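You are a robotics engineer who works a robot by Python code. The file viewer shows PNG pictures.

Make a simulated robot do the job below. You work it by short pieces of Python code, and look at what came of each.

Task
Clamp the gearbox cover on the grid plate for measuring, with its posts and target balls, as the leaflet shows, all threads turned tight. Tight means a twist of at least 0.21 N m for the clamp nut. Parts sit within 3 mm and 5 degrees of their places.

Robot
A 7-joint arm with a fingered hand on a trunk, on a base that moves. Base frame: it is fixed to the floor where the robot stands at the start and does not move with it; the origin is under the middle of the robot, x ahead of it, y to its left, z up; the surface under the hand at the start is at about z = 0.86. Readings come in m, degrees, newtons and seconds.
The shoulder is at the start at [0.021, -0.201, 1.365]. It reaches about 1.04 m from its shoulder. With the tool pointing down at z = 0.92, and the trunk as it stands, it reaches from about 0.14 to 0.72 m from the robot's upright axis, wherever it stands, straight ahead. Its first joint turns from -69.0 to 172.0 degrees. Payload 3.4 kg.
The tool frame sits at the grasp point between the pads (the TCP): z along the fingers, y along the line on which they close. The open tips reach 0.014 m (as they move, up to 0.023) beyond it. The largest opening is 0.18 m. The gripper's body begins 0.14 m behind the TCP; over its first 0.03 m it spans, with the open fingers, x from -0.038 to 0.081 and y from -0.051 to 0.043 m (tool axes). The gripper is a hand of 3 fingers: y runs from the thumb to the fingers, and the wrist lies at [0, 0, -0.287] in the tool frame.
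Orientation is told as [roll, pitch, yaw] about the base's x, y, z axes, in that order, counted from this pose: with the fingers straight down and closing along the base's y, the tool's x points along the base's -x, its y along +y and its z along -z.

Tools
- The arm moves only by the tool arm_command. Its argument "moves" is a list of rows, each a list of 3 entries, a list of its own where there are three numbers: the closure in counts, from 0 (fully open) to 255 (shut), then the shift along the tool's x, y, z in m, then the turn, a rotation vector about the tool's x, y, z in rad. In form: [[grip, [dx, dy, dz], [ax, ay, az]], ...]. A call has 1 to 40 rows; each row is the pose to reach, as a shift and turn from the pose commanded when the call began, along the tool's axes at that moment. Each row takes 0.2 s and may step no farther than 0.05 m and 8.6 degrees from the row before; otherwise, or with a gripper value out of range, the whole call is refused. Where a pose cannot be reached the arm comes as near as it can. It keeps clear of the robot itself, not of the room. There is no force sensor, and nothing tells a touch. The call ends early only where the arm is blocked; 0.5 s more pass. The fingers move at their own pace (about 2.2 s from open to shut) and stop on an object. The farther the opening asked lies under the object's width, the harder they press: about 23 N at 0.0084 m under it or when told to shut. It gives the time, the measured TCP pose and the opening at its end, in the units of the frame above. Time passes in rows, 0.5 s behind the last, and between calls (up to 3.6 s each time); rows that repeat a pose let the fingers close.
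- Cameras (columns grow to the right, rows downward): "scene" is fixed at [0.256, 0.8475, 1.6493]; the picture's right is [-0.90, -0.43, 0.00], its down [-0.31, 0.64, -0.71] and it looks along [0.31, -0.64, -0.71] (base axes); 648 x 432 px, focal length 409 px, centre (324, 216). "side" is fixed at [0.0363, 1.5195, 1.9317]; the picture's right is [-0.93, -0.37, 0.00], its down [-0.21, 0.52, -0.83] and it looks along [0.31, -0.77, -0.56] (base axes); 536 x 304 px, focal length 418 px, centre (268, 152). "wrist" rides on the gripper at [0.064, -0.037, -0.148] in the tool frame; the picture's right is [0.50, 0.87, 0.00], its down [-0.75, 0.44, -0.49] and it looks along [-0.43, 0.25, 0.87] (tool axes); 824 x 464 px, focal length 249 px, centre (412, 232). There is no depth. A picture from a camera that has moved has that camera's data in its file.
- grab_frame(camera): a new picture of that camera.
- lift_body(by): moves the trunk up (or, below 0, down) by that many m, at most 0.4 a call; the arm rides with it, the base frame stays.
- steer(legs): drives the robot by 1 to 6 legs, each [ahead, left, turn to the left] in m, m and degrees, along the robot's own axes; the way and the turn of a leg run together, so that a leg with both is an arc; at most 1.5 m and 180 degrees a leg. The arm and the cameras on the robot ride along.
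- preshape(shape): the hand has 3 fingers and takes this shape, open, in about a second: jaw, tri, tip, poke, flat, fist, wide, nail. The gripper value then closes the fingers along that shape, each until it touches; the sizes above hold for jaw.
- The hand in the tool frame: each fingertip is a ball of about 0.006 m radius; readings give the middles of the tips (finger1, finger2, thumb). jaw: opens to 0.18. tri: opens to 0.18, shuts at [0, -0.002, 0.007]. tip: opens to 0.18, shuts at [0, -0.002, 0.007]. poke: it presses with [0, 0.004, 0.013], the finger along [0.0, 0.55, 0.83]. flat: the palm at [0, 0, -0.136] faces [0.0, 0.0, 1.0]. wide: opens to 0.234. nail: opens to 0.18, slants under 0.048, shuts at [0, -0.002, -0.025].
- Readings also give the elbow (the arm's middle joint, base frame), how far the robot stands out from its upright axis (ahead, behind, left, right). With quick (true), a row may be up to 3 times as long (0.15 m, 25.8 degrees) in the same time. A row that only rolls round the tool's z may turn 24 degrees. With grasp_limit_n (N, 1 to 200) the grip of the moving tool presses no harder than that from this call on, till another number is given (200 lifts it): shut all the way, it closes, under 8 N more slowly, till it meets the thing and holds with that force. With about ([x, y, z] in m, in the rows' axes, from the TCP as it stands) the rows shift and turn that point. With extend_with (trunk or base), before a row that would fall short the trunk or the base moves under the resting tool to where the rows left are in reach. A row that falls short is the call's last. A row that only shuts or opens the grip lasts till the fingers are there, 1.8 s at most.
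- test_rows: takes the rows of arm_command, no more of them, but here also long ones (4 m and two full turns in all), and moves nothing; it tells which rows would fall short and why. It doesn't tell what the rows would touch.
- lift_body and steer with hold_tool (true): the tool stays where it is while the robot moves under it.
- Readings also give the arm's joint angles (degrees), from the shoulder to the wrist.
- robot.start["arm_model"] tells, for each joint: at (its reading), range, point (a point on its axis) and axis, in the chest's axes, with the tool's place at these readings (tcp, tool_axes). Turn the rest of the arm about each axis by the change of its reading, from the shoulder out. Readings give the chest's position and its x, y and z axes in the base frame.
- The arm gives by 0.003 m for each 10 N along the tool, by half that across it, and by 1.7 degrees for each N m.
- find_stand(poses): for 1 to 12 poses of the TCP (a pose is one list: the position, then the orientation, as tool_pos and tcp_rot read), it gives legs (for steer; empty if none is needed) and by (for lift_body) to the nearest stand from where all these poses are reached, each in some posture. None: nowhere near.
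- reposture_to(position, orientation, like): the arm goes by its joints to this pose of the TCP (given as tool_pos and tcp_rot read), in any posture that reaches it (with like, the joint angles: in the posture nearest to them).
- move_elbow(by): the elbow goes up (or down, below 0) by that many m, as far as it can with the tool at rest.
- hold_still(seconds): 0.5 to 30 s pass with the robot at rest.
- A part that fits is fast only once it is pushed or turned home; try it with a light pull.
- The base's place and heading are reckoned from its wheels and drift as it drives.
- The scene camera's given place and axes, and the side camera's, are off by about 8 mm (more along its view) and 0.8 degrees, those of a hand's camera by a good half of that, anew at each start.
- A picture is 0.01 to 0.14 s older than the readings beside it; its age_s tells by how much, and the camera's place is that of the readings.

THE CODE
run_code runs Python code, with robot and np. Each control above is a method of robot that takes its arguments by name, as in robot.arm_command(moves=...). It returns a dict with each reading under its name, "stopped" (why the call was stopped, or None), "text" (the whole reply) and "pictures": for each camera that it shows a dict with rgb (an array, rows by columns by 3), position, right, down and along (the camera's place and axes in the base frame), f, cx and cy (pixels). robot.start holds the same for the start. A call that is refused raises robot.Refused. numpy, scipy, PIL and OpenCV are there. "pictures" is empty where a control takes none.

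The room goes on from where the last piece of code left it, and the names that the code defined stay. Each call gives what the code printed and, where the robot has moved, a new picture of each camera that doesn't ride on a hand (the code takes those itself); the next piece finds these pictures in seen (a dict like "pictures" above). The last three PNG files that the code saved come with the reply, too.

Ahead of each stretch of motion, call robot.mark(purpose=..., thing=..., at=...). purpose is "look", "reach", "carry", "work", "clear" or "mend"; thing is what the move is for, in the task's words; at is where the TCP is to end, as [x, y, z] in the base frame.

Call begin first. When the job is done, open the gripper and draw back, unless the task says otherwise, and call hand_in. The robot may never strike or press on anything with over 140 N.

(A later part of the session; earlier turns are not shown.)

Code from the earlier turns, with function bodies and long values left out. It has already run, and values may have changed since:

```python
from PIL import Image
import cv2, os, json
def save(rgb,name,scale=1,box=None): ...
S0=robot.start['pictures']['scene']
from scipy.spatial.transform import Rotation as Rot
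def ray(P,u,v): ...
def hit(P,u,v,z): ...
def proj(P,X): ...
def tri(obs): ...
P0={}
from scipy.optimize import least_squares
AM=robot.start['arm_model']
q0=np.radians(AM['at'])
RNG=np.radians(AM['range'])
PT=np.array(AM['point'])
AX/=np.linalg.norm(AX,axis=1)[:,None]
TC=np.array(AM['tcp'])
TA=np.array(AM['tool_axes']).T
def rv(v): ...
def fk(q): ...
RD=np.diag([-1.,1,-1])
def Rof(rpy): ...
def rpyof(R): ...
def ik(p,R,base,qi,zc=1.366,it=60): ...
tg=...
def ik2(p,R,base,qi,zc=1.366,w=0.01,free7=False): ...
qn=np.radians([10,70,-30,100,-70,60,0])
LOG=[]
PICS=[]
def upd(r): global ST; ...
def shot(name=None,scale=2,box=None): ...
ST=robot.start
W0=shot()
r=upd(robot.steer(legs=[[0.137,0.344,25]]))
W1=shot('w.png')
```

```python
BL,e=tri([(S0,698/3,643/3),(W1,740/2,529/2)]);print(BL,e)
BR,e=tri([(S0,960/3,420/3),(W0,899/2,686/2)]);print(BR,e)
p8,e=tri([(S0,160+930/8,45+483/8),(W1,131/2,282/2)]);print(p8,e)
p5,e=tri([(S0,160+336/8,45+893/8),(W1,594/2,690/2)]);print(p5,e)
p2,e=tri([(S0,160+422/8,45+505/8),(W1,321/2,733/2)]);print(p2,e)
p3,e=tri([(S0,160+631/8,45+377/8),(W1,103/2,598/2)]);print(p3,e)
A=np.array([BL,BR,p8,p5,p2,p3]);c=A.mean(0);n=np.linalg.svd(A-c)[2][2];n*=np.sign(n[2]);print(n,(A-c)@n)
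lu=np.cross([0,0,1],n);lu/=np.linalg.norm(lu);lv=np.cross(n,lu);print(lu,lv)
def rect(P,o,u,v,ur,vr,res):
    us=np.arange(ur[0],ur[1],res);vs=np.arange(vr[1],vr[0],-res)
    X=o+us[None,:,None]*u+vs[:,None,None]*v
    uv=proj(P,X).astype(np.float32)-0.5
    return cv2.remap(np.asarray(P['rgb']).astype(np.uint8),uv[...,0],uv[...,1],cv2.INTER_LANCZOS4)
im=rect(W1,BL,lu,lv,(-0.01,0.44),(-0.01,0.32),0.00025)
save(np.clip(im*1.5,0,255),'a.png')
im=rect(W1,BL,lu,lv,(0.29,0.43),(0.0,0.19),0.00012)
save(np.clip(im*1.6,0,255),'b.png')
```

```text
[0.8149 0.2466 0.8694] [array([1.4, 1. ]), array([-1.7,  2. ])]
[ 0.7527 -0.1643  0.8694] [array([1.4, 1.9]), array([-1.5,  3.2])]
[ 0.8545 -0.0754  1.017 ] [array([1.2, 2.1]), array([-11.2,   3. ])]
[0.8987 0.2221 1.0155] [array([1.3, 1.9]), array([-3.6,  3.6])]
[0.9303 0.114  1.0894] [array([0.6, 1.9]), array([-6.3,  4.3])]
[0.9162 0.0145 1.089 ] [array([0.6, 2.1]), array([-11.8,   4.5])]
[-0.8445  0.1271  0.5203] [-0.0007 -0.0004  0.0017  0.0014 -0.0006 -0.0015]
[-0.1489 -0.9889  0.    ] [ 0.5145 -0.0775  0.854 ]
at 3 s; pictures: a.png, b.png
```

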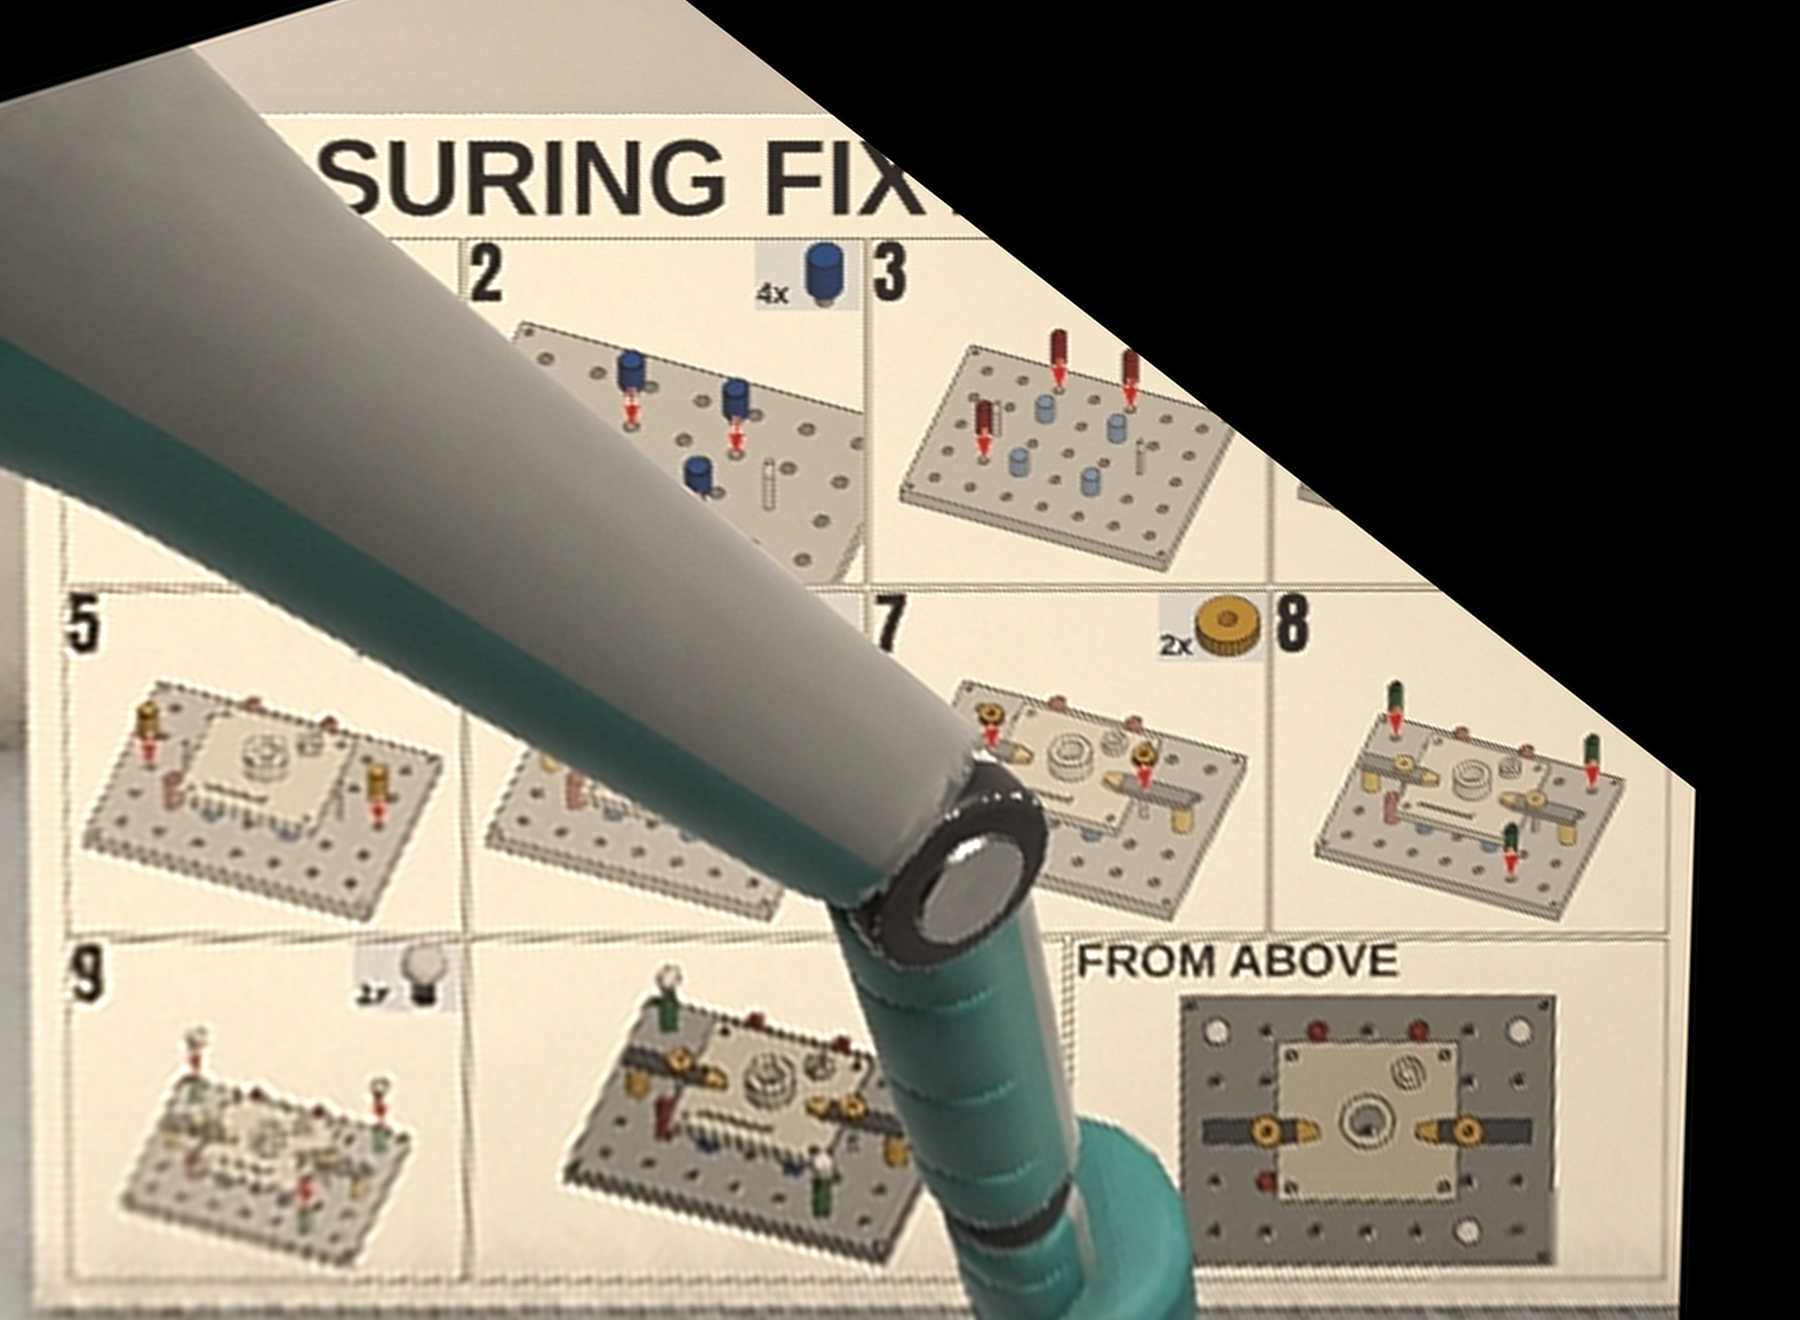

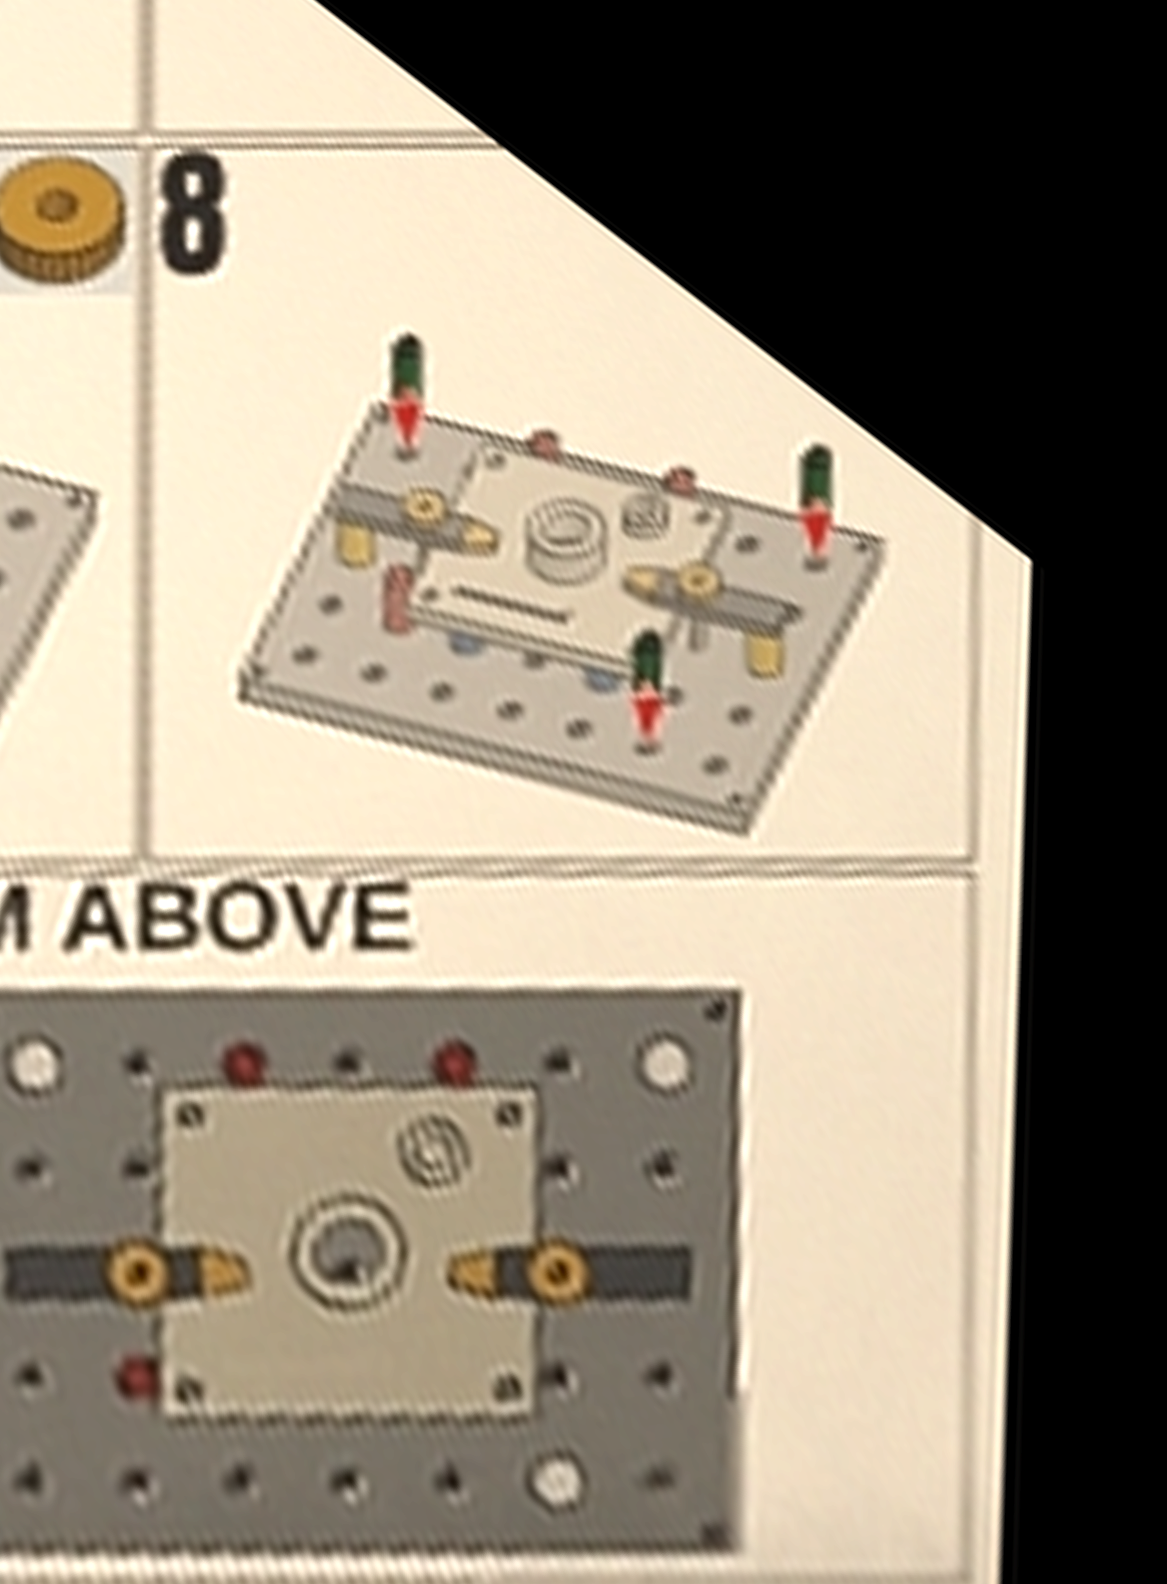

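```python
S1=seen['scene'];D1=seen['side']
save(W1['rgb'],'a.png',5,(300,0,690,240))
save(W1['rgb'],'b.png',7,(370,210,600,370))
save(S1['rgb'],'c.png',9,(255,0,385,180))
print(W1['position'],W1['right'],W1['down'],W1['along'],W1['f'])
Rt=Rof(W1['tr']);print(Rt.T@(W1['position']-W1['tp']),Rt.T@np.array([W1['right'],W1['down'],W1['along']]).T)
Rt=Rof(W0['tr']);print(Rt.T@(W0['position']-W0['tp']),Rt.T@np.array([W0['right'],W0['down'],W0['along']]).T)
```

```text
[0.5894 0.0666 1.2344] [-0.8149  0.5795  0.0009] [0.5054 0.7101 0.4902] [ 0.2834  0.3999 -0.8716] 249.1
[ 0.0628 -0.0382 -0.148 ] [[ 0.4997 -0.7543 -0.4257]
 [ 0.8661  0.4353  0.2456]
 [-0.     -0.4915  0.8709]]
[ 0.0641 -0.0393 -0.1458] [[ 0.5008 -0.7537 -0.4254]
 [ 0.8655  0.435   0.2483]
 [-0.0021 -0.4926  0.8703]]
at 3 s; pictures: a.png, b.png, c.png
```

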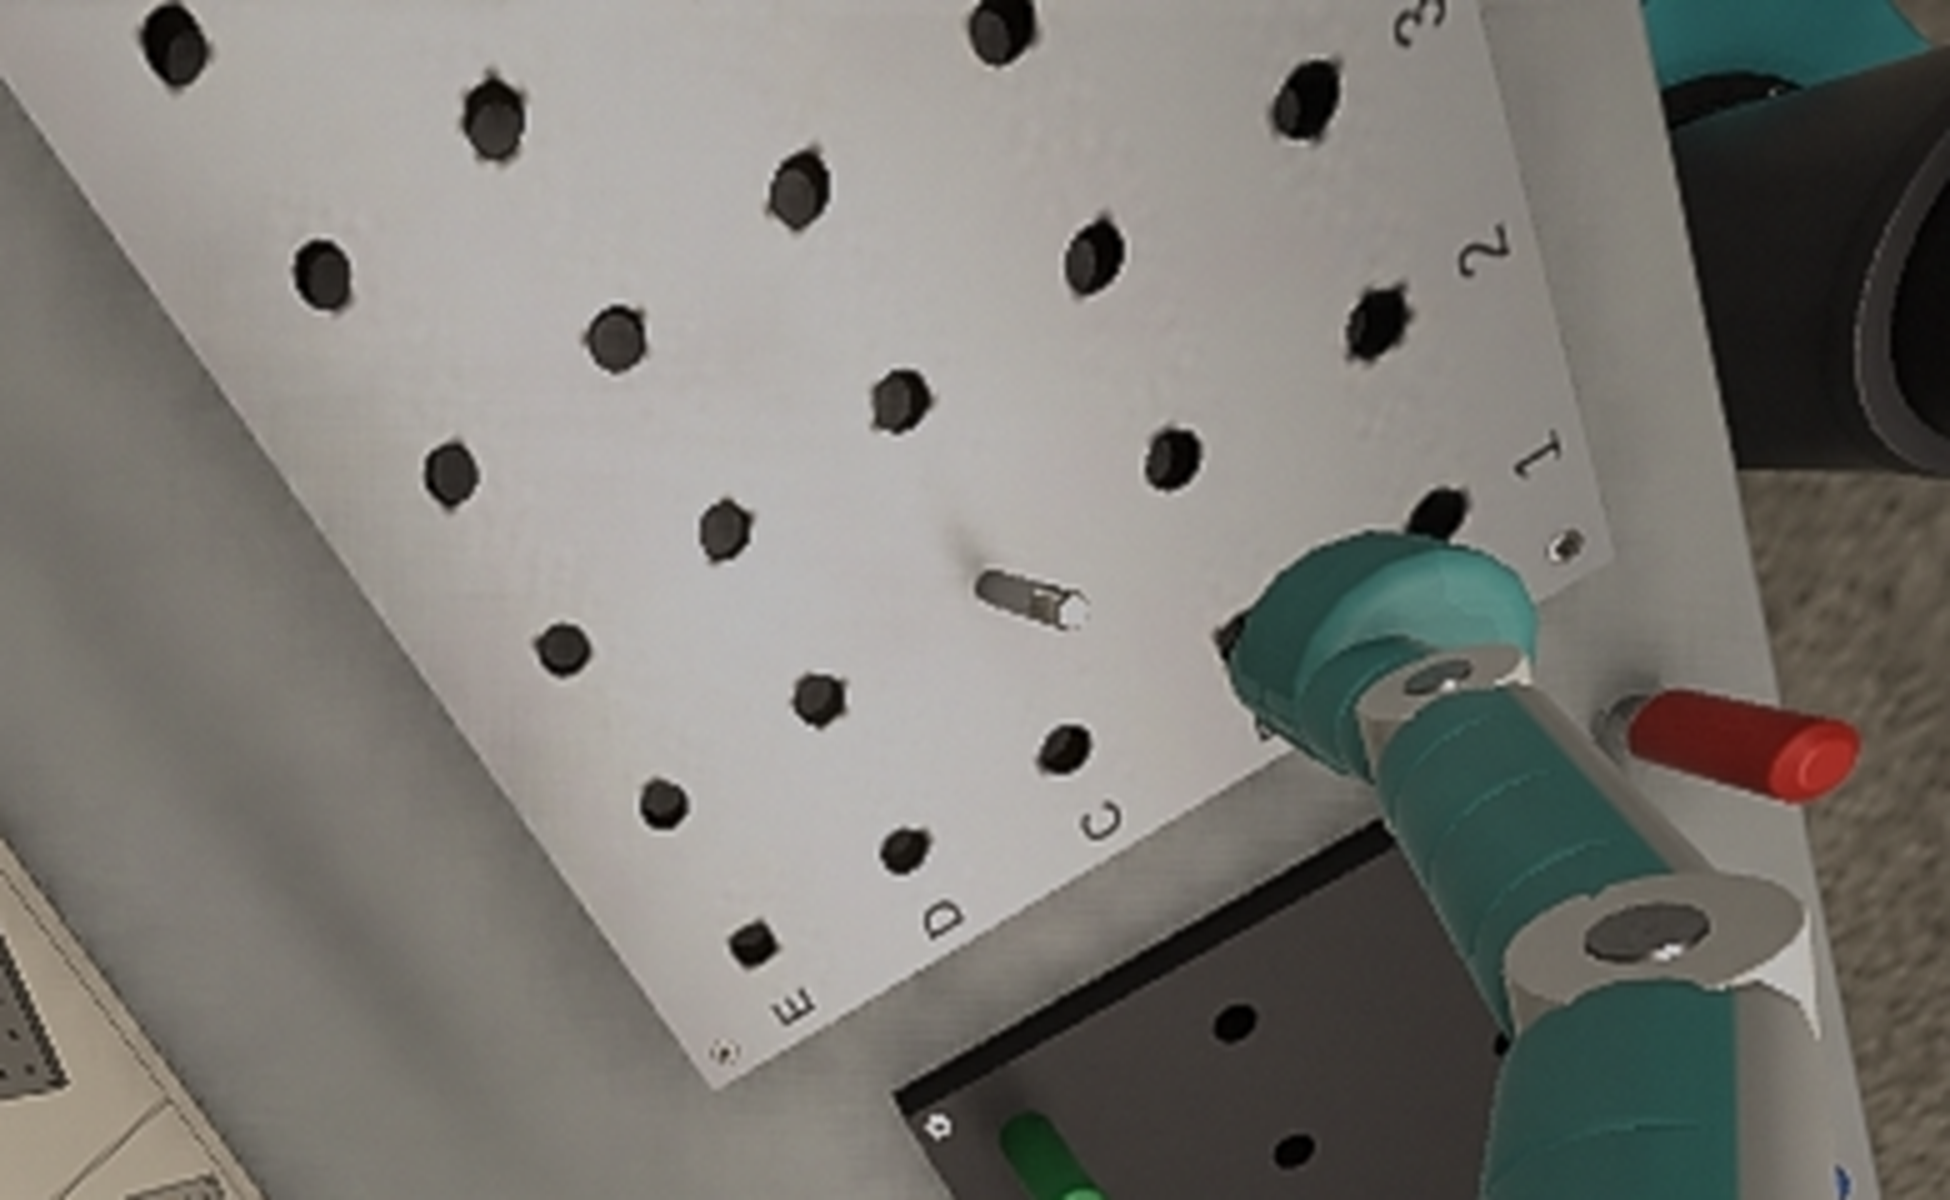

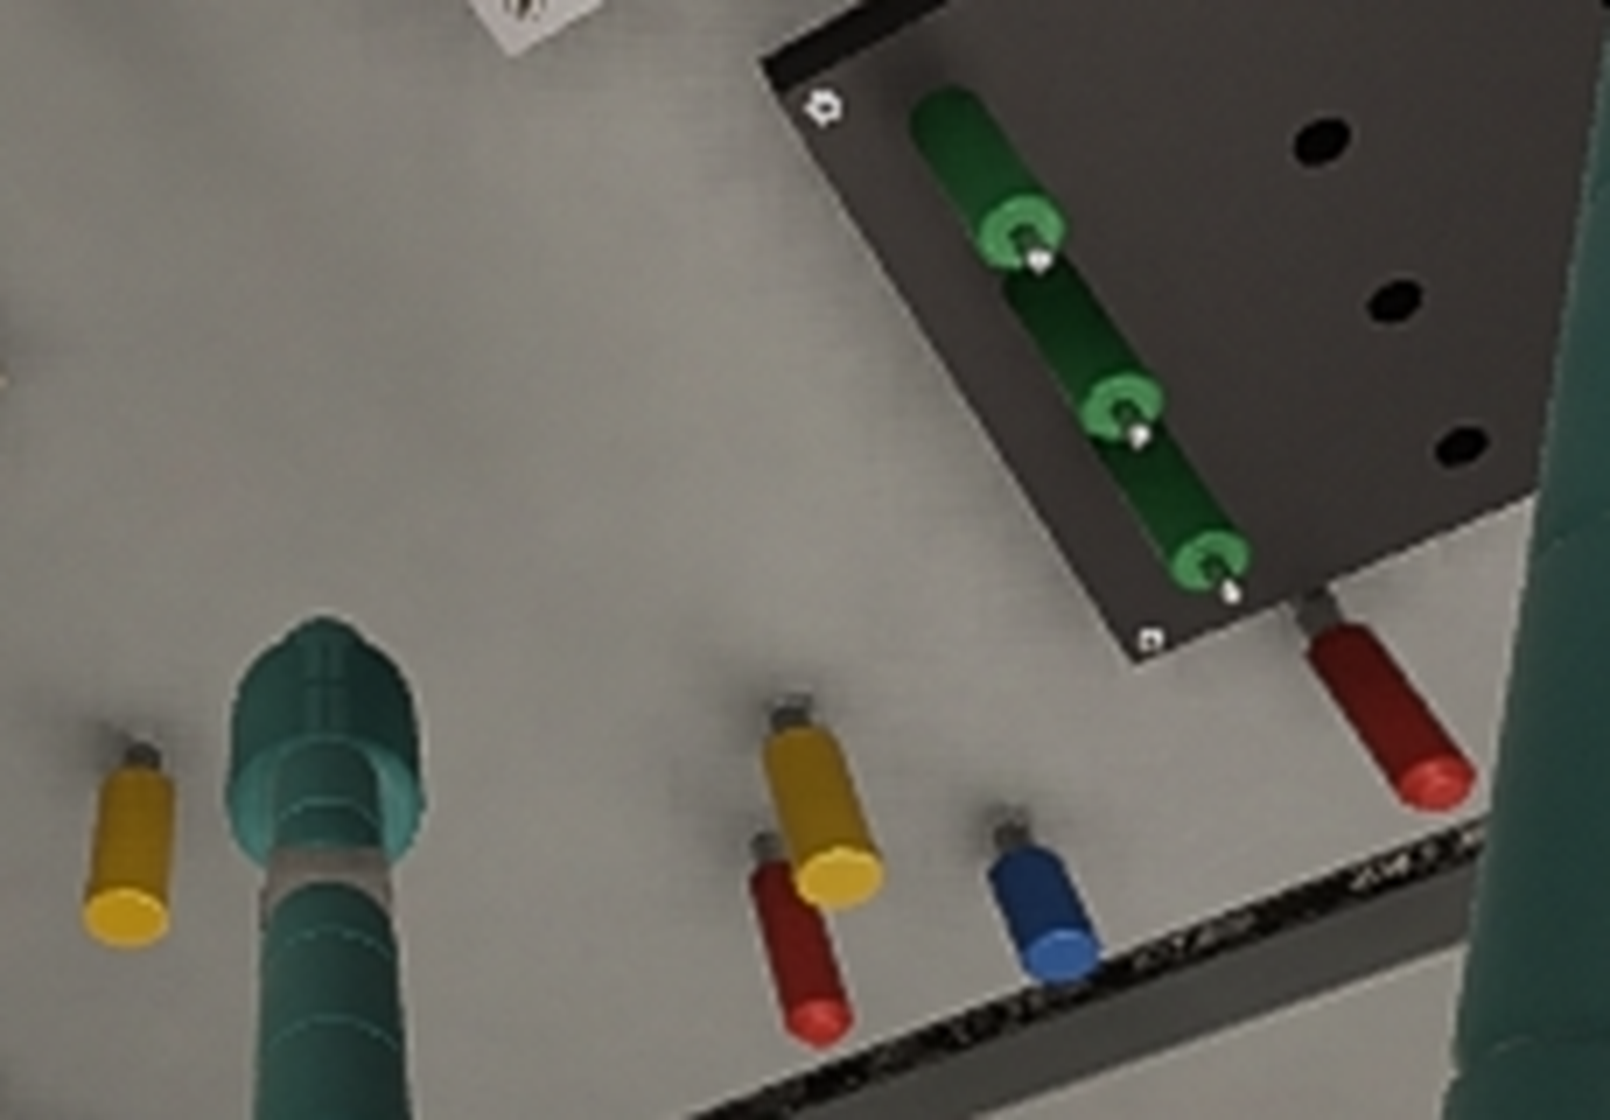

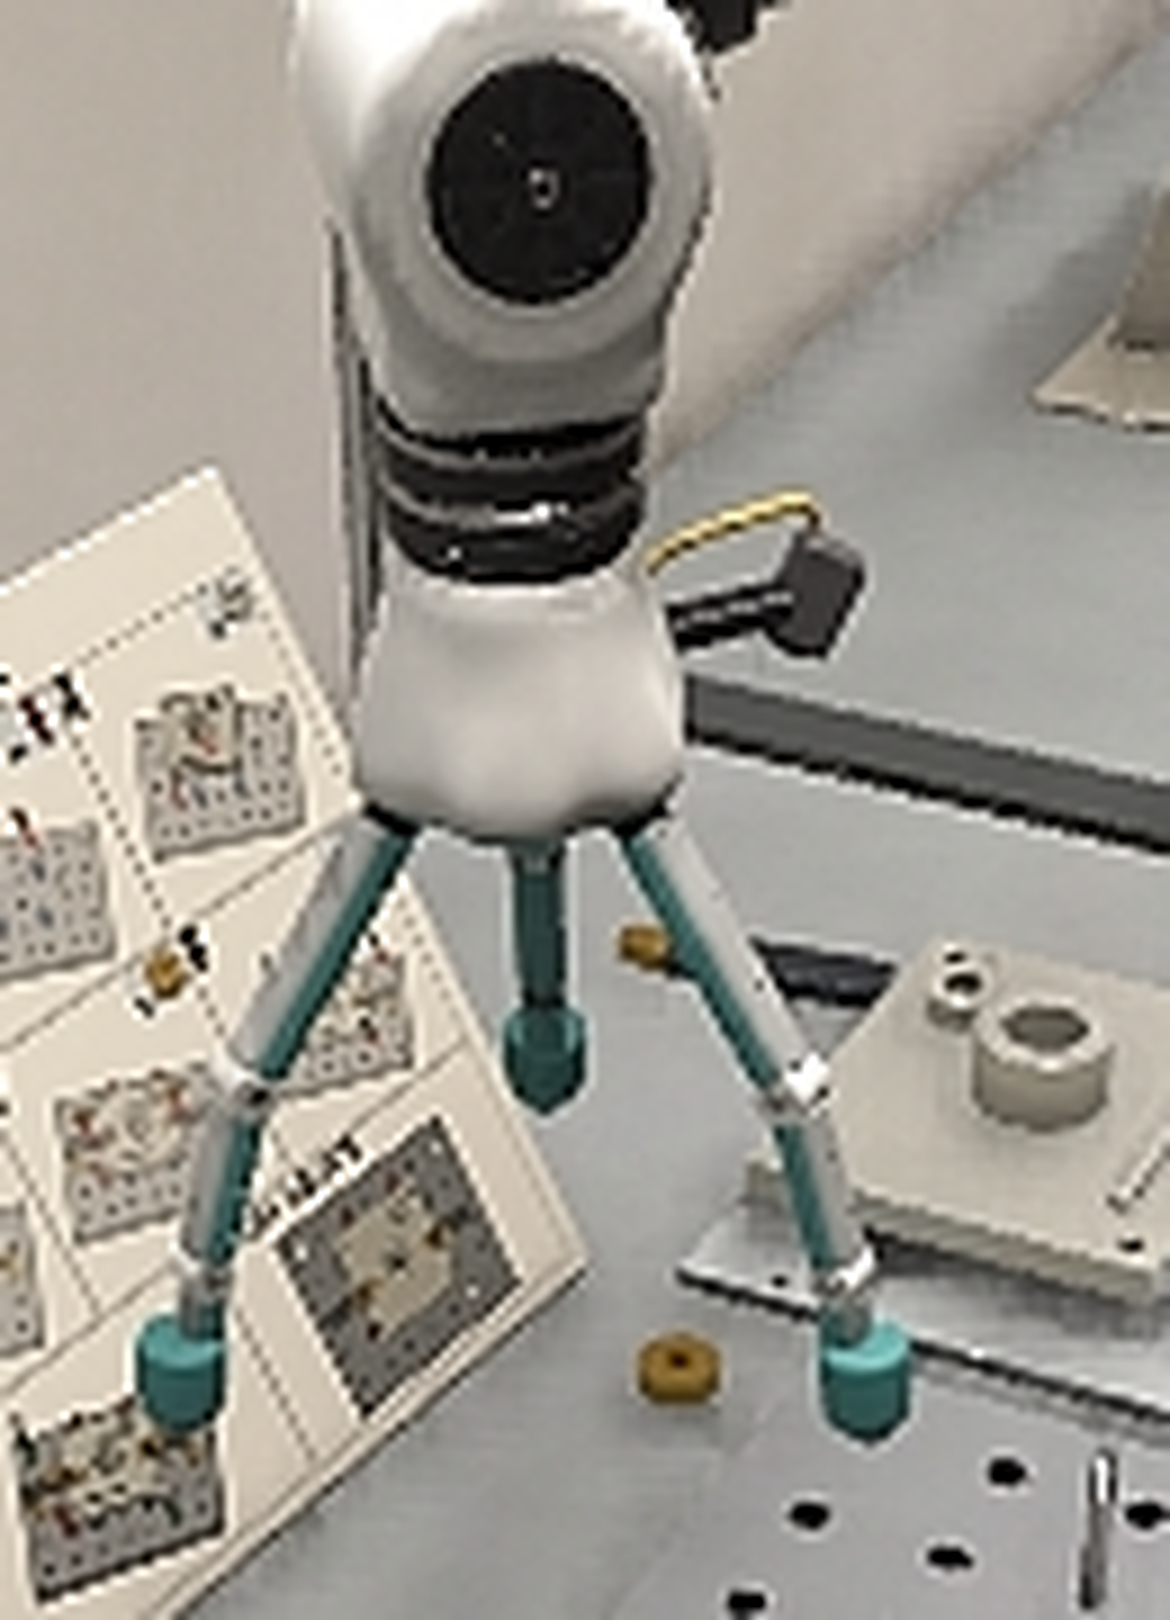

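```python
from scipy import ndimage as ndi
PITCH=0.05
def G(n): return np.array([('ABCDE'.index(n[0])-2)*PITCH,(4-int(n[1]))*PITCH,0.])
HOLES=[a+str(j) for a in 'ABCDE' for j in range(1,8) if a+str(j) not in('C2','C6')]
def cam(P,R,t):  # camera dict from rotation (columns right,down,along) and position
    Q=dict(P);Q['right'],Q['down'],Q['along']=R[:,0],R[:,1],R[:,2];Q['position']=np.array(t);return Q
def Rc(P): return np.array([P['right'],P['down'],P['along']]).T
def ortho(R):
    U,_,V=np.linalg.svd(R);return U@V
def pnp(P,X,uv,Q0):
    R0=ortho(Rc(Q0));t0=np.array(Q0['position'])
    f=lambda x:(proj(cam(P,rv(x[:3])@R0,t0+x[3:]),X)-uv).ravel()
    s=least_squares(f,np.zeros(6),loss='soft_l1',f_scale=0.3,x_scale=[1,1,1,.3,.3,.3])
    return cam(P,rv(s.x[:3])@R0,t0+s.x[3:]),s.fun.reshape(-1,2)
def samp(P,X,img=None):
    uv=proj(P,X).astype(np.float32)-0.5
    img=np.asarray(P['rgb']).astype(np.float32) if img is None else img
    return cv2.remap(img,uv[...,0],uv[...,1],cv2.INTER_LINEAR,borderMode=cv2.BORDER_CONSTANT,borderValue=0)
def circfit(xy,r=None):
    c=xy.mean(0);r0=np.linalg.norm(xy-c,axis=1).mean()
    f=lambda x:np.linalg.norm(xy-x[:2],axis=1)-(x[2] if r is None else r)
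    s=least_squares(f,np.r_[c,r0],loss='soft_l1',f_scale=0.00015);return s.x,np.median(np.abs(s.fun))
def findhole(Q,c,search=0.012):
    g=np.asarray(Q['rgb']).astype(np.float32)
    a=np.arange(-0.011-search,0.011+search,0.0004);X=c+np.stack(np.broadcast_arrays(a[:,None],a[None,:],0),-1)
    I=samp(Q,X,g).mean(-1)
    rr=np.hypot(*np.meshgrid(np.arange(-25,26),np.arange(-25,26)))*0.0004
    K=(rr<0.0058)/(rr<0.0058).sum()-((rr>0.0072)&(rr<0.0098))/((rr>0.0072)&(rr<0.0098)).sum()
    sc=-cv2.filter2D(I,-1,K.astype(np.float32));m=np.hypot(a[:,None],a[None,:])<=search+0.0004
    i,j=np.unravel_index(np.argmax(np.where(m,sc,-1e9)),sc.shape);c=X[i,j]
    th=np.linspace(0,2*np.pi,48,endpoint=False);rs=np.arange(0.002,0.0105,0.0001)
    d=np.stack([np.cos(th),np.sin(th),0*th],-1);Xs=c+d[:,None,:]*rs[None,:,None]
    C=samp(Q,Xs,g);I=C.mean(-1);out=I[:,-12:].mean(1);inn=I[:,:15].mean(1)
    sat=(C.max(-1)-C.min(-1))[:,-12:].mean(1)
    bg=np.median(out);ok=(np.abs(out-bg)<0.15*bg)&(sat<28)&(inn<0.55*bg)
    if ok.sum()<44 or bg<70: return None
    pts=[]
    for k in np.where(ok)[0]:
        lv_=(out[k]+I[k,15:50].min())/2;idx=np.where(I[k]<lv_)[0]
        if len(idx)==0 or idx[-1]>=len(rs)-1: continue
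        n=idx[-1];fr=(lv_-I[k,n])/(I[k,n+1]-I[k,n]);pts.append(c[:2]+d[k,:2]*(rs[n]+fr*0.0001))
    x,e=circfit(np.array(pts))
    if not 0.0048<x[2]<0.0082 or e>0.0006: return None
    return np.r_[x[:2],0],x[2],e
def gridfit(Q0,skip=(),search=0.012,verbose=True):
    Q=Q0
    for it,s in enumerate([search,0.003]):
        N=[];uv=[];rad=[]
        for n in HOLES:
            if n in skip: continue
            p=proj(Q,G(n))
            if (G(n)-Q['position'])@Q['along']<0.05 or not(4<p[0]<2*Q['cx']-4 and 4<p[1]<2*Q['cy']-4): continue
            h=findhole(Q,G(n),s)
            if h is not None: N.append(n);uv.append(proj(Q,h[0]));rad.append(h[1])
        if len(N)<4: print('few holes',N);return None
        uv=np.array(uv);X=np.array([G(n) for n in N])
        Q,res=pnp(Q,X,uv,Q)
        ok=np.linalg.norm(res,axis=1)<0.9
        if (~ok).any() and ok.sum()>=4:
            N=[n for n,o in zip(N,ok) if o];uv=uv[ok];X=X[ok];Q,res=pnp(Q,X,uv,Q)
    Q['N']=N;Q['uv']=uv
    if verbose: print('holes',len(N),'rms',round(float(np.sqrt((res**2).mean())),3),'rad',round(float(np.median(rad)),5))
    return Q
def toframe(P,R,t): return cam(P,R.T@Rc(P),R.T@(np.array(P['position'])-t))
def fromframe(P,R,t): return cam(P,R@Rc(P),R@np.array(P['position'])+t)
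Q0=toframe(W1,np.eye(3),np.array([0.52,0.04,0.88]))
Q0,_=pnp(W1,np.array([G(n) for n in['E1','E5','A2','A3','C1']]),np.array([[901,377],[729,110],[1151,129],[1122,40],[1026,299]])/2,Q0)
QW1=gridfit(Q0);print(QW1['N'])
def platepose(P,Q):
    R=ortho(Rc(P))@Rc(Q).T;return R,np.array(P['position'])-R@Q['position']
R_,t_=platepose(W1,QW1);print('plate via W1',Rot.from_matrix(R_).as_euler('xyz',degrees=True),t_)
Q0,_=pnp(S0,np.array([G(n) for n in['A1','E1','A7','E7']]),np.array([(1130,746),(915,667),(1243,534),(1055,477)])/3,toframe(S0,np.eye(3),np.array([0.52,0.04,0.88])))
QS=gridfit(Q0,search=0.004)
R2,t2=platepose(S0,QS);print('plate via S0',Rot.from_matrix(R2).as_euler('xyz',degrees=True),t2)
```

```text
holes 17 rms 0.09 rad 0.00677
['A2', 'A3', 'B2', 'B3', 'C1', 'C3', 'C4', 'D1', 'D2', 'D3', 'D4', 'D5', 'E1', 'E2', 'E3', 'E4', 'E5']
plate via W1 [ 0.457   0.6401 -0.7711] [0.5134 0.055  0.8774]
holes 33 rms 0.078 rad 0.0065
plate via S0 [-0.4958 -0.1458 -0.8464] [0.5207 0.0504 0.8841]
at 3 s; pictures: none, as the robot has not moved
```

```python
from scipy.spatial import ConvexHull
def chroma(rgb,k):
    a=np.asarray(rgb).astype(np.float32);R,Gc,B=a[...,0],a[...,1],a[...,2]
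    return {'b':B-R,'r':R-Gc,'y':(R+Gc)/2-B,'g':Gc-(R+B)/2,'w':(R+Gc+B)/3,'k':255-(R+Gc+B)/3}[k]
TH=np.linspace(0,2*np.pi,72,endpoint=False);CIRC=np.stack([np.cos(TH),np.sin(TH),0*TH],-1)
def cylpts(x,y,prof,R=None):
    X=np.vstack([CIRC*r+[0,0,z] for z,r in prof])
    if R is not None: X=X@R.T
    return X+[x,y,0]
def hullpoly(Q,X):
    uv=proj(Q,X);return uv[ConvexHull(uv).vertices]
def resample(poly,step=1.0):
    p=np.vstack([poly,poly[:1]]);s=np.r_[0,np.cumsum(np.linalg.norm(np.diff(p,axis=0),axis=1))]
    t=np.arange(0,s[-1],step);f=lambda t:np.stack([np.interp(t%s[-1],s,p[:,0]),np.interp(t%s[-1],s,p[:,1])],-1)
    tg_=f(t+0.5)-f(t-0.5);tg_/=np.linalg.norm(tg_,axis=1)[:,None]
    return f(t),np.stack([tg_[:,1],-tg_[:,0]],-1)
def sdist(Q,X,pts):
    E=ConvexHull(proj(Q,X)).equations;return (pts@E[:,:2].T+E[:,2]).max(1)
def edges(Q,X,k,L=3.0,thr=10):
    p,nm=resample(hullpoly(Q,X));ts=np.arange(-L,L+.01,0.25)
    uv=(p[:,None,:]+nm[:,None,:]*ts[None,:,None]-0.5).astype(np.float32)
    rgb=np.asarray(Q['rgb']).astype(np.float32)
    C=cv2.remap(rgb,uv[...,0],uv[...,1],cv2.INTER_LINEAR);I=chroma(C,k)
    out=[]
    for i in range(len(p)):
        a,b=I[i,:3].mean(),I[i,-3:].mean()
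        if a-b<thr: continue
        co=C[i,-3:].mean(0)
        if k not in 'wk' and co[1]-co[0]>12 and k!='g': continue
        if k=='g' and co[1]-co[0]>8: continue
        dv=C[i,:3].mean(0)-co;J=(C[i]-co)@dv/(dv@dv)
        idx=np.where(J>0.5)[0];n=idx[-1]
        if n>=len(ts)-1: continue
        out.append(p[i]+nm[i]*(ts[n]+0.25*(J[n]-0.5)/(J[n]-J[n+1])))
    return np.array(out).reshape(-1,2)
def fitshape(Qs,model,x0,k,Ls=(4,3,2.5),prior=None,thr=10):
    x=np.array(x0,float)
    for L in Ls:
        E=[edges(Q,model(x),k,L,thr) for Q in Qs]
        def f(x):
            X=model(x);r=[sdist(Q,X,e) for Q,e in zip(Qs,E) if len(e)]
            if prior is not None: r.append(prior(x))
            return np.concatenate(r)
        s=least_squares(f,x,loss='cauchy',f_scale=0.35,x_scale=0.001,diff_step=None);x=s.x
    return x,float(np.median(np.abs(s.fun))),[len(e) for e in E]
def overlay(Q,Xs,name,scale=8,pad=25,pts=(),box=None):
    uv=np.vstack([proj(Q,X) for X in Xs]+[proj(Q,np.array(p)) for p in pts])
    if box is None: box=(int(max(0,uv[:,0].min()-pad)),int(max(0,uv[:,1].min()-pad)),int(min(2*Q['cx'],uv[:,0].max()+pad)),int(min(2*Q['cy'],uv[:,1].max()+pad)))
    im=np.array(Image.fromarray(np.asarray(Q['rgb']).astype(np.uint8)).crop(box).resize(((box[2]-box[0])*scale,(box[3]-box[1])*scale),Image.BICUBIC))
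    for X in Xs:
        p=(hullpoly(Q,X)-box[:2])*scale-0.5;cv2.polylines(im,[np.round(p*16).astype(np.int32)],True,(255,0,255),1,cv2.LINE_AA,4)
    for p in pts:
        for a in (proj(Q,np.array(p)).reshape(-1,2)-box[:2])*scale: cv2.drawMarker(im,(int(a[0]),int(a[1])),(0,255,255),cv2.MARKER_CROSS,9,1)
    if name: Image.fromarray(im).save(name)
    return im
topS={'y2':(115,93),'y1':(339,480),'r3':(155,545),'b4':(258,769),'r2':(643,777),'g1':(964,203),'g2':(881,320),'g3':(792,444),'r1':(1545,392),'b1':(1424,273),'b2':(1304,817),'b3':(900,1112)}
topS={k:(160+u/7,215+v/7) for k,(u,v) in topS.items()}
topW={'y2':(127,916),'y1':(839,878),'r3':(819,1024),'b4':(1061,955),'r2':(1438,784),'g1':(1021,231),'g2':(1122,408),'g3':(1210,561)}
topW={k:(370+u/7,210+v/7) for k,(u,v) in topW.items()};topW['r1']=(300+1822/5,762/5)
TOP={}
for k in topW:
    X,e=tri([(QS,*topS[k]),(QW1,*topW[k])]);print(k,X,e);TOP[k]=X
for k,h,r in [('y2',.045,.011),('y1',.045,.011),('b4',.03,.012),('r2',.055,.009),('r1',.055,.009),('g1',.05,.01)]:
    m=lambda x:cylpts(x[0],x[1],[(x[2],x[4]),(x[3],x[4])])
    print(k,fitshape([QS,QW1],m,[*TOP[k][:2],TOP[k][2],-0.003,r],k[0]))
print('stud',tri([(QS,280+549/8,80+1010/8),(QW1,300+1072/5,611/5)]))
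print('rack',tri([(QS,160+1152/7,215+367/7),(QW1,370+1322/7,210+141/7)]))
print('table',tri([(QS,698/3,643/3),(QW1,740/2,529/2)]))
```

```text
y2 [0.3564 0.3376 0.036 ] [array([-0., -0.]), array([ 0., -0.])]
y1 [0.184  0.4344 0.0353] [array([-0., -0.]), array([ 0., -0.])]
r3 [0.215  0.4812 0.0411] [array([0.1, 0.1]), array([-0.1,  0.1])]
b4 [0.1501 0.5202 0.0212] [array([0.1, 0.1]), array([-0.1,  0.1])]
r2 [0.0389 0.4803 0.0408] [array([0.4, 0.1]), array([-0.3,  0.4])]
g1 [0.0597 0.2573 0.047 ] [array([0., 0.]), array([-0.1,  0.1])]
g2 [0.0596 0.3125 0.0473] [array([-0., -0.]), array([ 0., -0.])]
g3 [0.0597 0.3666 0.047 ] [array([0., 0.]), array([-0.,  0.])]
r1 [-0.1407  0.2405  0.0423] [array([ 0.1, -0. ]), array([-0.2,  0.2])]
y2 (array([ 0.3571,  0.3376,  0.0364, -0.0068,  0.0113]), 0.08575345648000621, [51, 66])
y1 (array([ 0.1842,  0.4346,  0.0359, -0.0082,  0.0114]), 0.11927464555208189, [55, 69])
b4 (array([ 0.1501,  0.5213,  0.0222, -0.0085,  0.0115]), 0.13307456901742398, [51, 57])
r2 (array([ 0.0384,  0.4819,  0.0402, -0.0089,  0.0094]), 0.10115414366669029, [54, 77])
r1 (array([-0.1407,  0.2408,  0.0404, -0.0073,  0.0096]), 0.09757472906272113, [50, 111])
g1 (array([ 0.0598,  0.2573,  0.0475, -0.0028,  0.0084]), 0.15244376673626903, [48, 65])
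stud (array([-0.0002,  0.101 ,  0.0599]), [array([ 0.3, -0. ]), array([-0.4,  0.6])])
rack (array([-0.0115,  0.2814,  0.0297]), [array([-4.2, -0.5]), array([ 5. , -4.9])])
table (array([ 0.2984,  0.1981, -0.015 ]), [array([-0.1, -0.1]), array([ 0.1, -0.1])])
at 3 s; pictures: none, as the robot has not moved
```

```python
ZT=-0.020
DIM={'b':(0.030,0.0115),'y':(0.044,0.0115),'r':(0.050,0.0097)}
def postprof(k,zb):
    h,r=DIM[k]
    if k=='r': return [(zb,r),(zb+h-0.003,r),(zb+h,r-0.003)]
    return [(zb,r),(zb+h-0.001,r),(zb+h,r-0.001)]
POS={}
for k in ['b1','b2','b3','b4','r1','r2','r3','y1','y2']:
    c=hit(QS,*topS[k],-0.008+DIM[k[0]][0])
    x,e,n=fitshape([QS],lambda x:cylpts(x[0],x[1],postprof(k[0],-0.008)),c[:2],k[0]);POS[k]=x;print(k,x,round(e,2),n)
print('plate corner',hit(QW1,300+718/5,1090/5,0),hit(QW1,300+1615/5,558/5,0))
print('rack corners',[hit(QS,160+u/7,215+v/7,-0.004) for u,v in[(1452,420),(1163,985),(582,705),(935,218)]])
a=np.array(Image.fromarray(W1['rgb']).crop((225,95,305,175)).resize((720,720),Image.BICUBIC))
b=np.array(Image.fromarray(W1['rgb']).crop((376,285,456,365)).resize((720,720),Image.BICUBIC))
c=np.array(Image.fromarray(W1['rgb']).crop((535,95,615,175)).resize((720,720),Image.BICUBIC))
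save(np.clip(np.hstack([a,b,c])*1.5,0,255),'a.png')
QS1=dict(QS);QS1['rgb']=S1['rgb']
# tips seen in scene and wrist
for nm,s,w in [('f2',(255+186/9,1437/9),(370+322/7,210+617/7))]:
    X,e=tri([(QS1,*s),(QW1,*w)]);Xb=R_@X+t_;print(nm,Rof(W1['tr']).T@(Xb-W1['tp']),e)
print(proj(W1,W1['tp']+np.array(W1['tips'])@Rof(W1['tr']).T))
```

```text
b1 [-0.083  0.197] 0.28 [43]
b2 [-0.13    0.3987] 0.17 [49]
b3 [-0.0684  0.5253] 0.24 [52]
b4 [0.1508 0.521 ] 0.13 [50]
r1 [-0.1405  0.2397] 0.11 [50]
r2 [0.0391 0.4814] 0.22 [53]
r3 [0.216 0.481] 0.11 [53]
y1 [0.1849 0.4342] 0.09 [54]
y2 [0.3578 0.3371] 0.11 [51]
plate corner [0.1337 0.1856 0.    ] [-0.1346  0.1848  0.    ]
rack corners [array([-0.1085,  0.2307, -0.004 ]), array([-0.1101,  0.4508, -0.004 ]), array([ 0.0896,  0.4495, -0.004 ]), array([ 0.0892,  0.2308, -0.004 ])]
f2 [-0.0823  0.0492  0.0245] [array([0.3, 0.2]), array([-0.7,  0.8])]
[[555.6598 140.1721]
 [414.3083 313.2448]
 [275.2811 140.5599]]
at 3 s; pictures: none, as the robot has not moved
```

View /workdir/runs/start0/a.png

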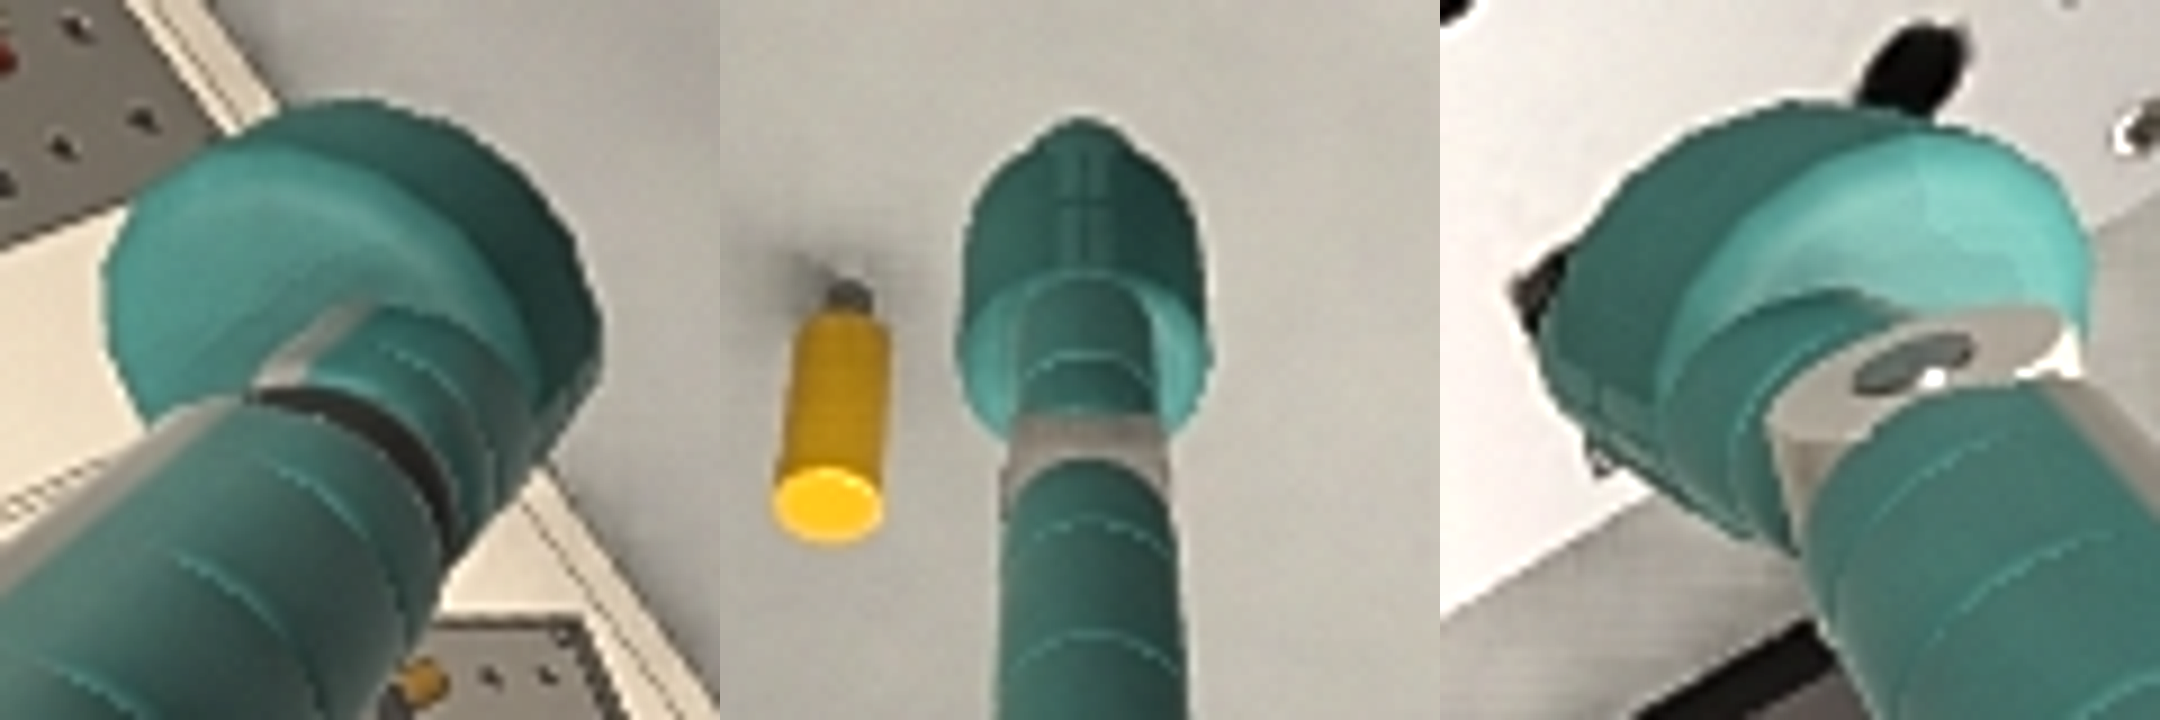

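```python
CMD={'p':np.array(ST['tool_pos']),'R':Rof([0,0.05,24.6]),'g':0}
PL={'R':rv([0,0,np.radians(-0.77)]),'t':np.array([0.5134,0.055,0.879])}
def B(x): return PL['R']@np.array(x,float)+PL['t']
def cnt(w): return int(round(np.clip(255*(1-w/0.18),0,255)))
def plan(wps,R1=None,grip=None,step=0.04,rad=0.04,span=(0,1),s0=0.012,s1=0.010,start=None,dyaw=None,gspan=(0,0),dmax=7.8):
    C=start or CMD;P=[C['p']]+[np.array(w,float) for w in wps];pts=[P[0]]
    for i in range(1,len(P)-1):
        a,b=P[i-1]-P[i],P[i+1]-P[i];la,lb=np.linalg.norm(a),np.linalg.norm(b)
        ra=min(rad,la*(0.6 if i==1 else 0.5));rb=min(rad,lb*(0.6 if i==len(P)-2 else 0.5))
        A_,B_=P[i]+a/la*ra,P[i]+b/lb*rb
        pts+=[(1-t)**2*A_+2*t*(1-t)*P[i]+t*t*B_ for t in np.linspace(0,1,15)]
    pts=np.array(pts+[P[-1]]);s=np.r_[0,np.cumsum(np.linalg.norm(np.diff(pts,axis=0),axis=1)+1e-9)];L=s[-1]
    u=np.linspace(0,1,801);X=np.stack([np.interp(u*L,s,pts[:,i]) for i in range(3)],-1)
    R0=C['R'];R1=R0 if R1 is None else R1
    w=Rot.from_matrix(R1@R0.T).as_rotvec()
    if dyaw is not None and w[2]*dyaw<0 and abs(dyaw)>90: w=w*(1-2*np.pi/np.linalg.norm(w))
    v=np.clip((u-span[0])/(span[1]-span[0]),0,1);fr=0.5*v+0.5*v*v*(3-2*v)
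    lim=np.minimum(step,np.minimum(s0+0.8*u*L,s1+0.6*(1-u)*L))
    dl=np.maximum(L/800/lim[1:],np.diff(fr)*np.degrees(np.linalg.norm(w))/dmax)+1e-9;l=np.r_[0,np.cumsum(dl)];N=max(1,int(np.ceil(l[-1]-1e-3)))
    out=[];g0=C['g'];g1=g0 if grip is None else grip
    for k in range(1,N+1):
        uu=np.interp(l[-1]*k/N,l,u);gf=1 if uu>=gspan[1] else max(0,(uu-gspan[0])/(gspan[1]-gspan[0]+1e-9))
        out.append({'p':np.array([np.interp(uu,u,X[:,i]) for i in range(3)]),'R':rv(w*np.interp(uu,u,fr))@R0,'g':int(round(g0+(g1-g0)*gf))})
    return out
def rows(path,C=None):
    C=C or CMD
    return [[int(q['g']),[float(a) for a in C['R'].T@(q['p']-C['p'])],[float(a) for a in Rot.from_matrix(C['R'].T@q['R']).as_rotvec()]] for q in path]
def run(path,**kw):
    global CMD
    r=robot.arm_command(moves=rows(path),**kw);upd(r)
    CMD=dict(path[-1]);LOG[-1]['cmd']=CMD
    d=np.array(r['tool_pos'])-CMD['p'];print('  rows',len(path),'read-cmd mm',np.round(d*1000,1),'deg',np.round(np.degrees(Rot.from_matrix(Rof(r['tcp_rot'])@CMD['R'].T).as_rotvec()),2))
    if r['stopped']: print(r['text'])
    return r
def test(path): return robot.test_rows(moves=rows(path))['text']
def Y(y): return Rof([0,0,y])
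h1=B([*POS['b1'],0.065]);print(h1)
p1=plan([h1+[0,0,0.04],h1],Y(140),cnt(0.05));print(len(p1),test(p1))
for k in ['b2','b3','b4']:
    p2=[{'p':B([*POS[k],0.07]),'R':Y(140),'g':100},{'p':B([*POS[k],0.015]),'R':Y(140),'g':100}]
    print(k,test(p1+p2))
overlay(QS,[cylpts(*POS[k],postprof(k[0],-0.008)) for k in ['b1','r1']],'a.png',14,15);
```

```text
[0.4331 0.2531 0.944 ]
16 every row is in reach
fingertips at the last pose, as now bent (base frame): [[0.465, 0.163, 0.938], [0.338, 0.27, 0.938], [0.494, 0.327, 0.938]]
b2 would fall short: row 17, 18 (row 17: joint 1, 2 at its end (1 is at the shoulder); short by 0.084 m and 0.0 degrees; another posture of the arm reaches the last pose; with extend_with the robot looks for a place from which the rows are in reach)
fingertips at the last pose, as now bent (base frame): [[0.42, 0.365, 0.888], [0.293, 0.472, 0.888], [0.449, 0.529, 0.888]]
b3 would fall short: row 17, 18 (row 17: joint 1, 2 at its end (1 is at the shoulder); short by 0.193 m and 0.0 degrees; another posture of the arm reaches the last pose; with extend_with the robot looks for a place from which the rows are in reach)
fingertips at the last pose, as now bent (base frame): [[0.484, 0.491, 0.888], [0.357, 0.598, 0.888], [0.513, 0.655, 0.888]]
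b4 would fall short: row 17, 18 (row 17: joint 1, 2 at its end (1 is at the shoulder); short by 0.212 m and 0.0 degrees; another posture of the arm reaches the last pose; with extend_with the robot looks for a place from which the rows are in reach)
fingertips at the last pose, as now bent (base frame): [[0.703, 0.484, 0.888], [0.576, 0.591, 0.888], [0.732, 0.648, 0.888]]
at 3 s; pictures: scene, side, a.png
```

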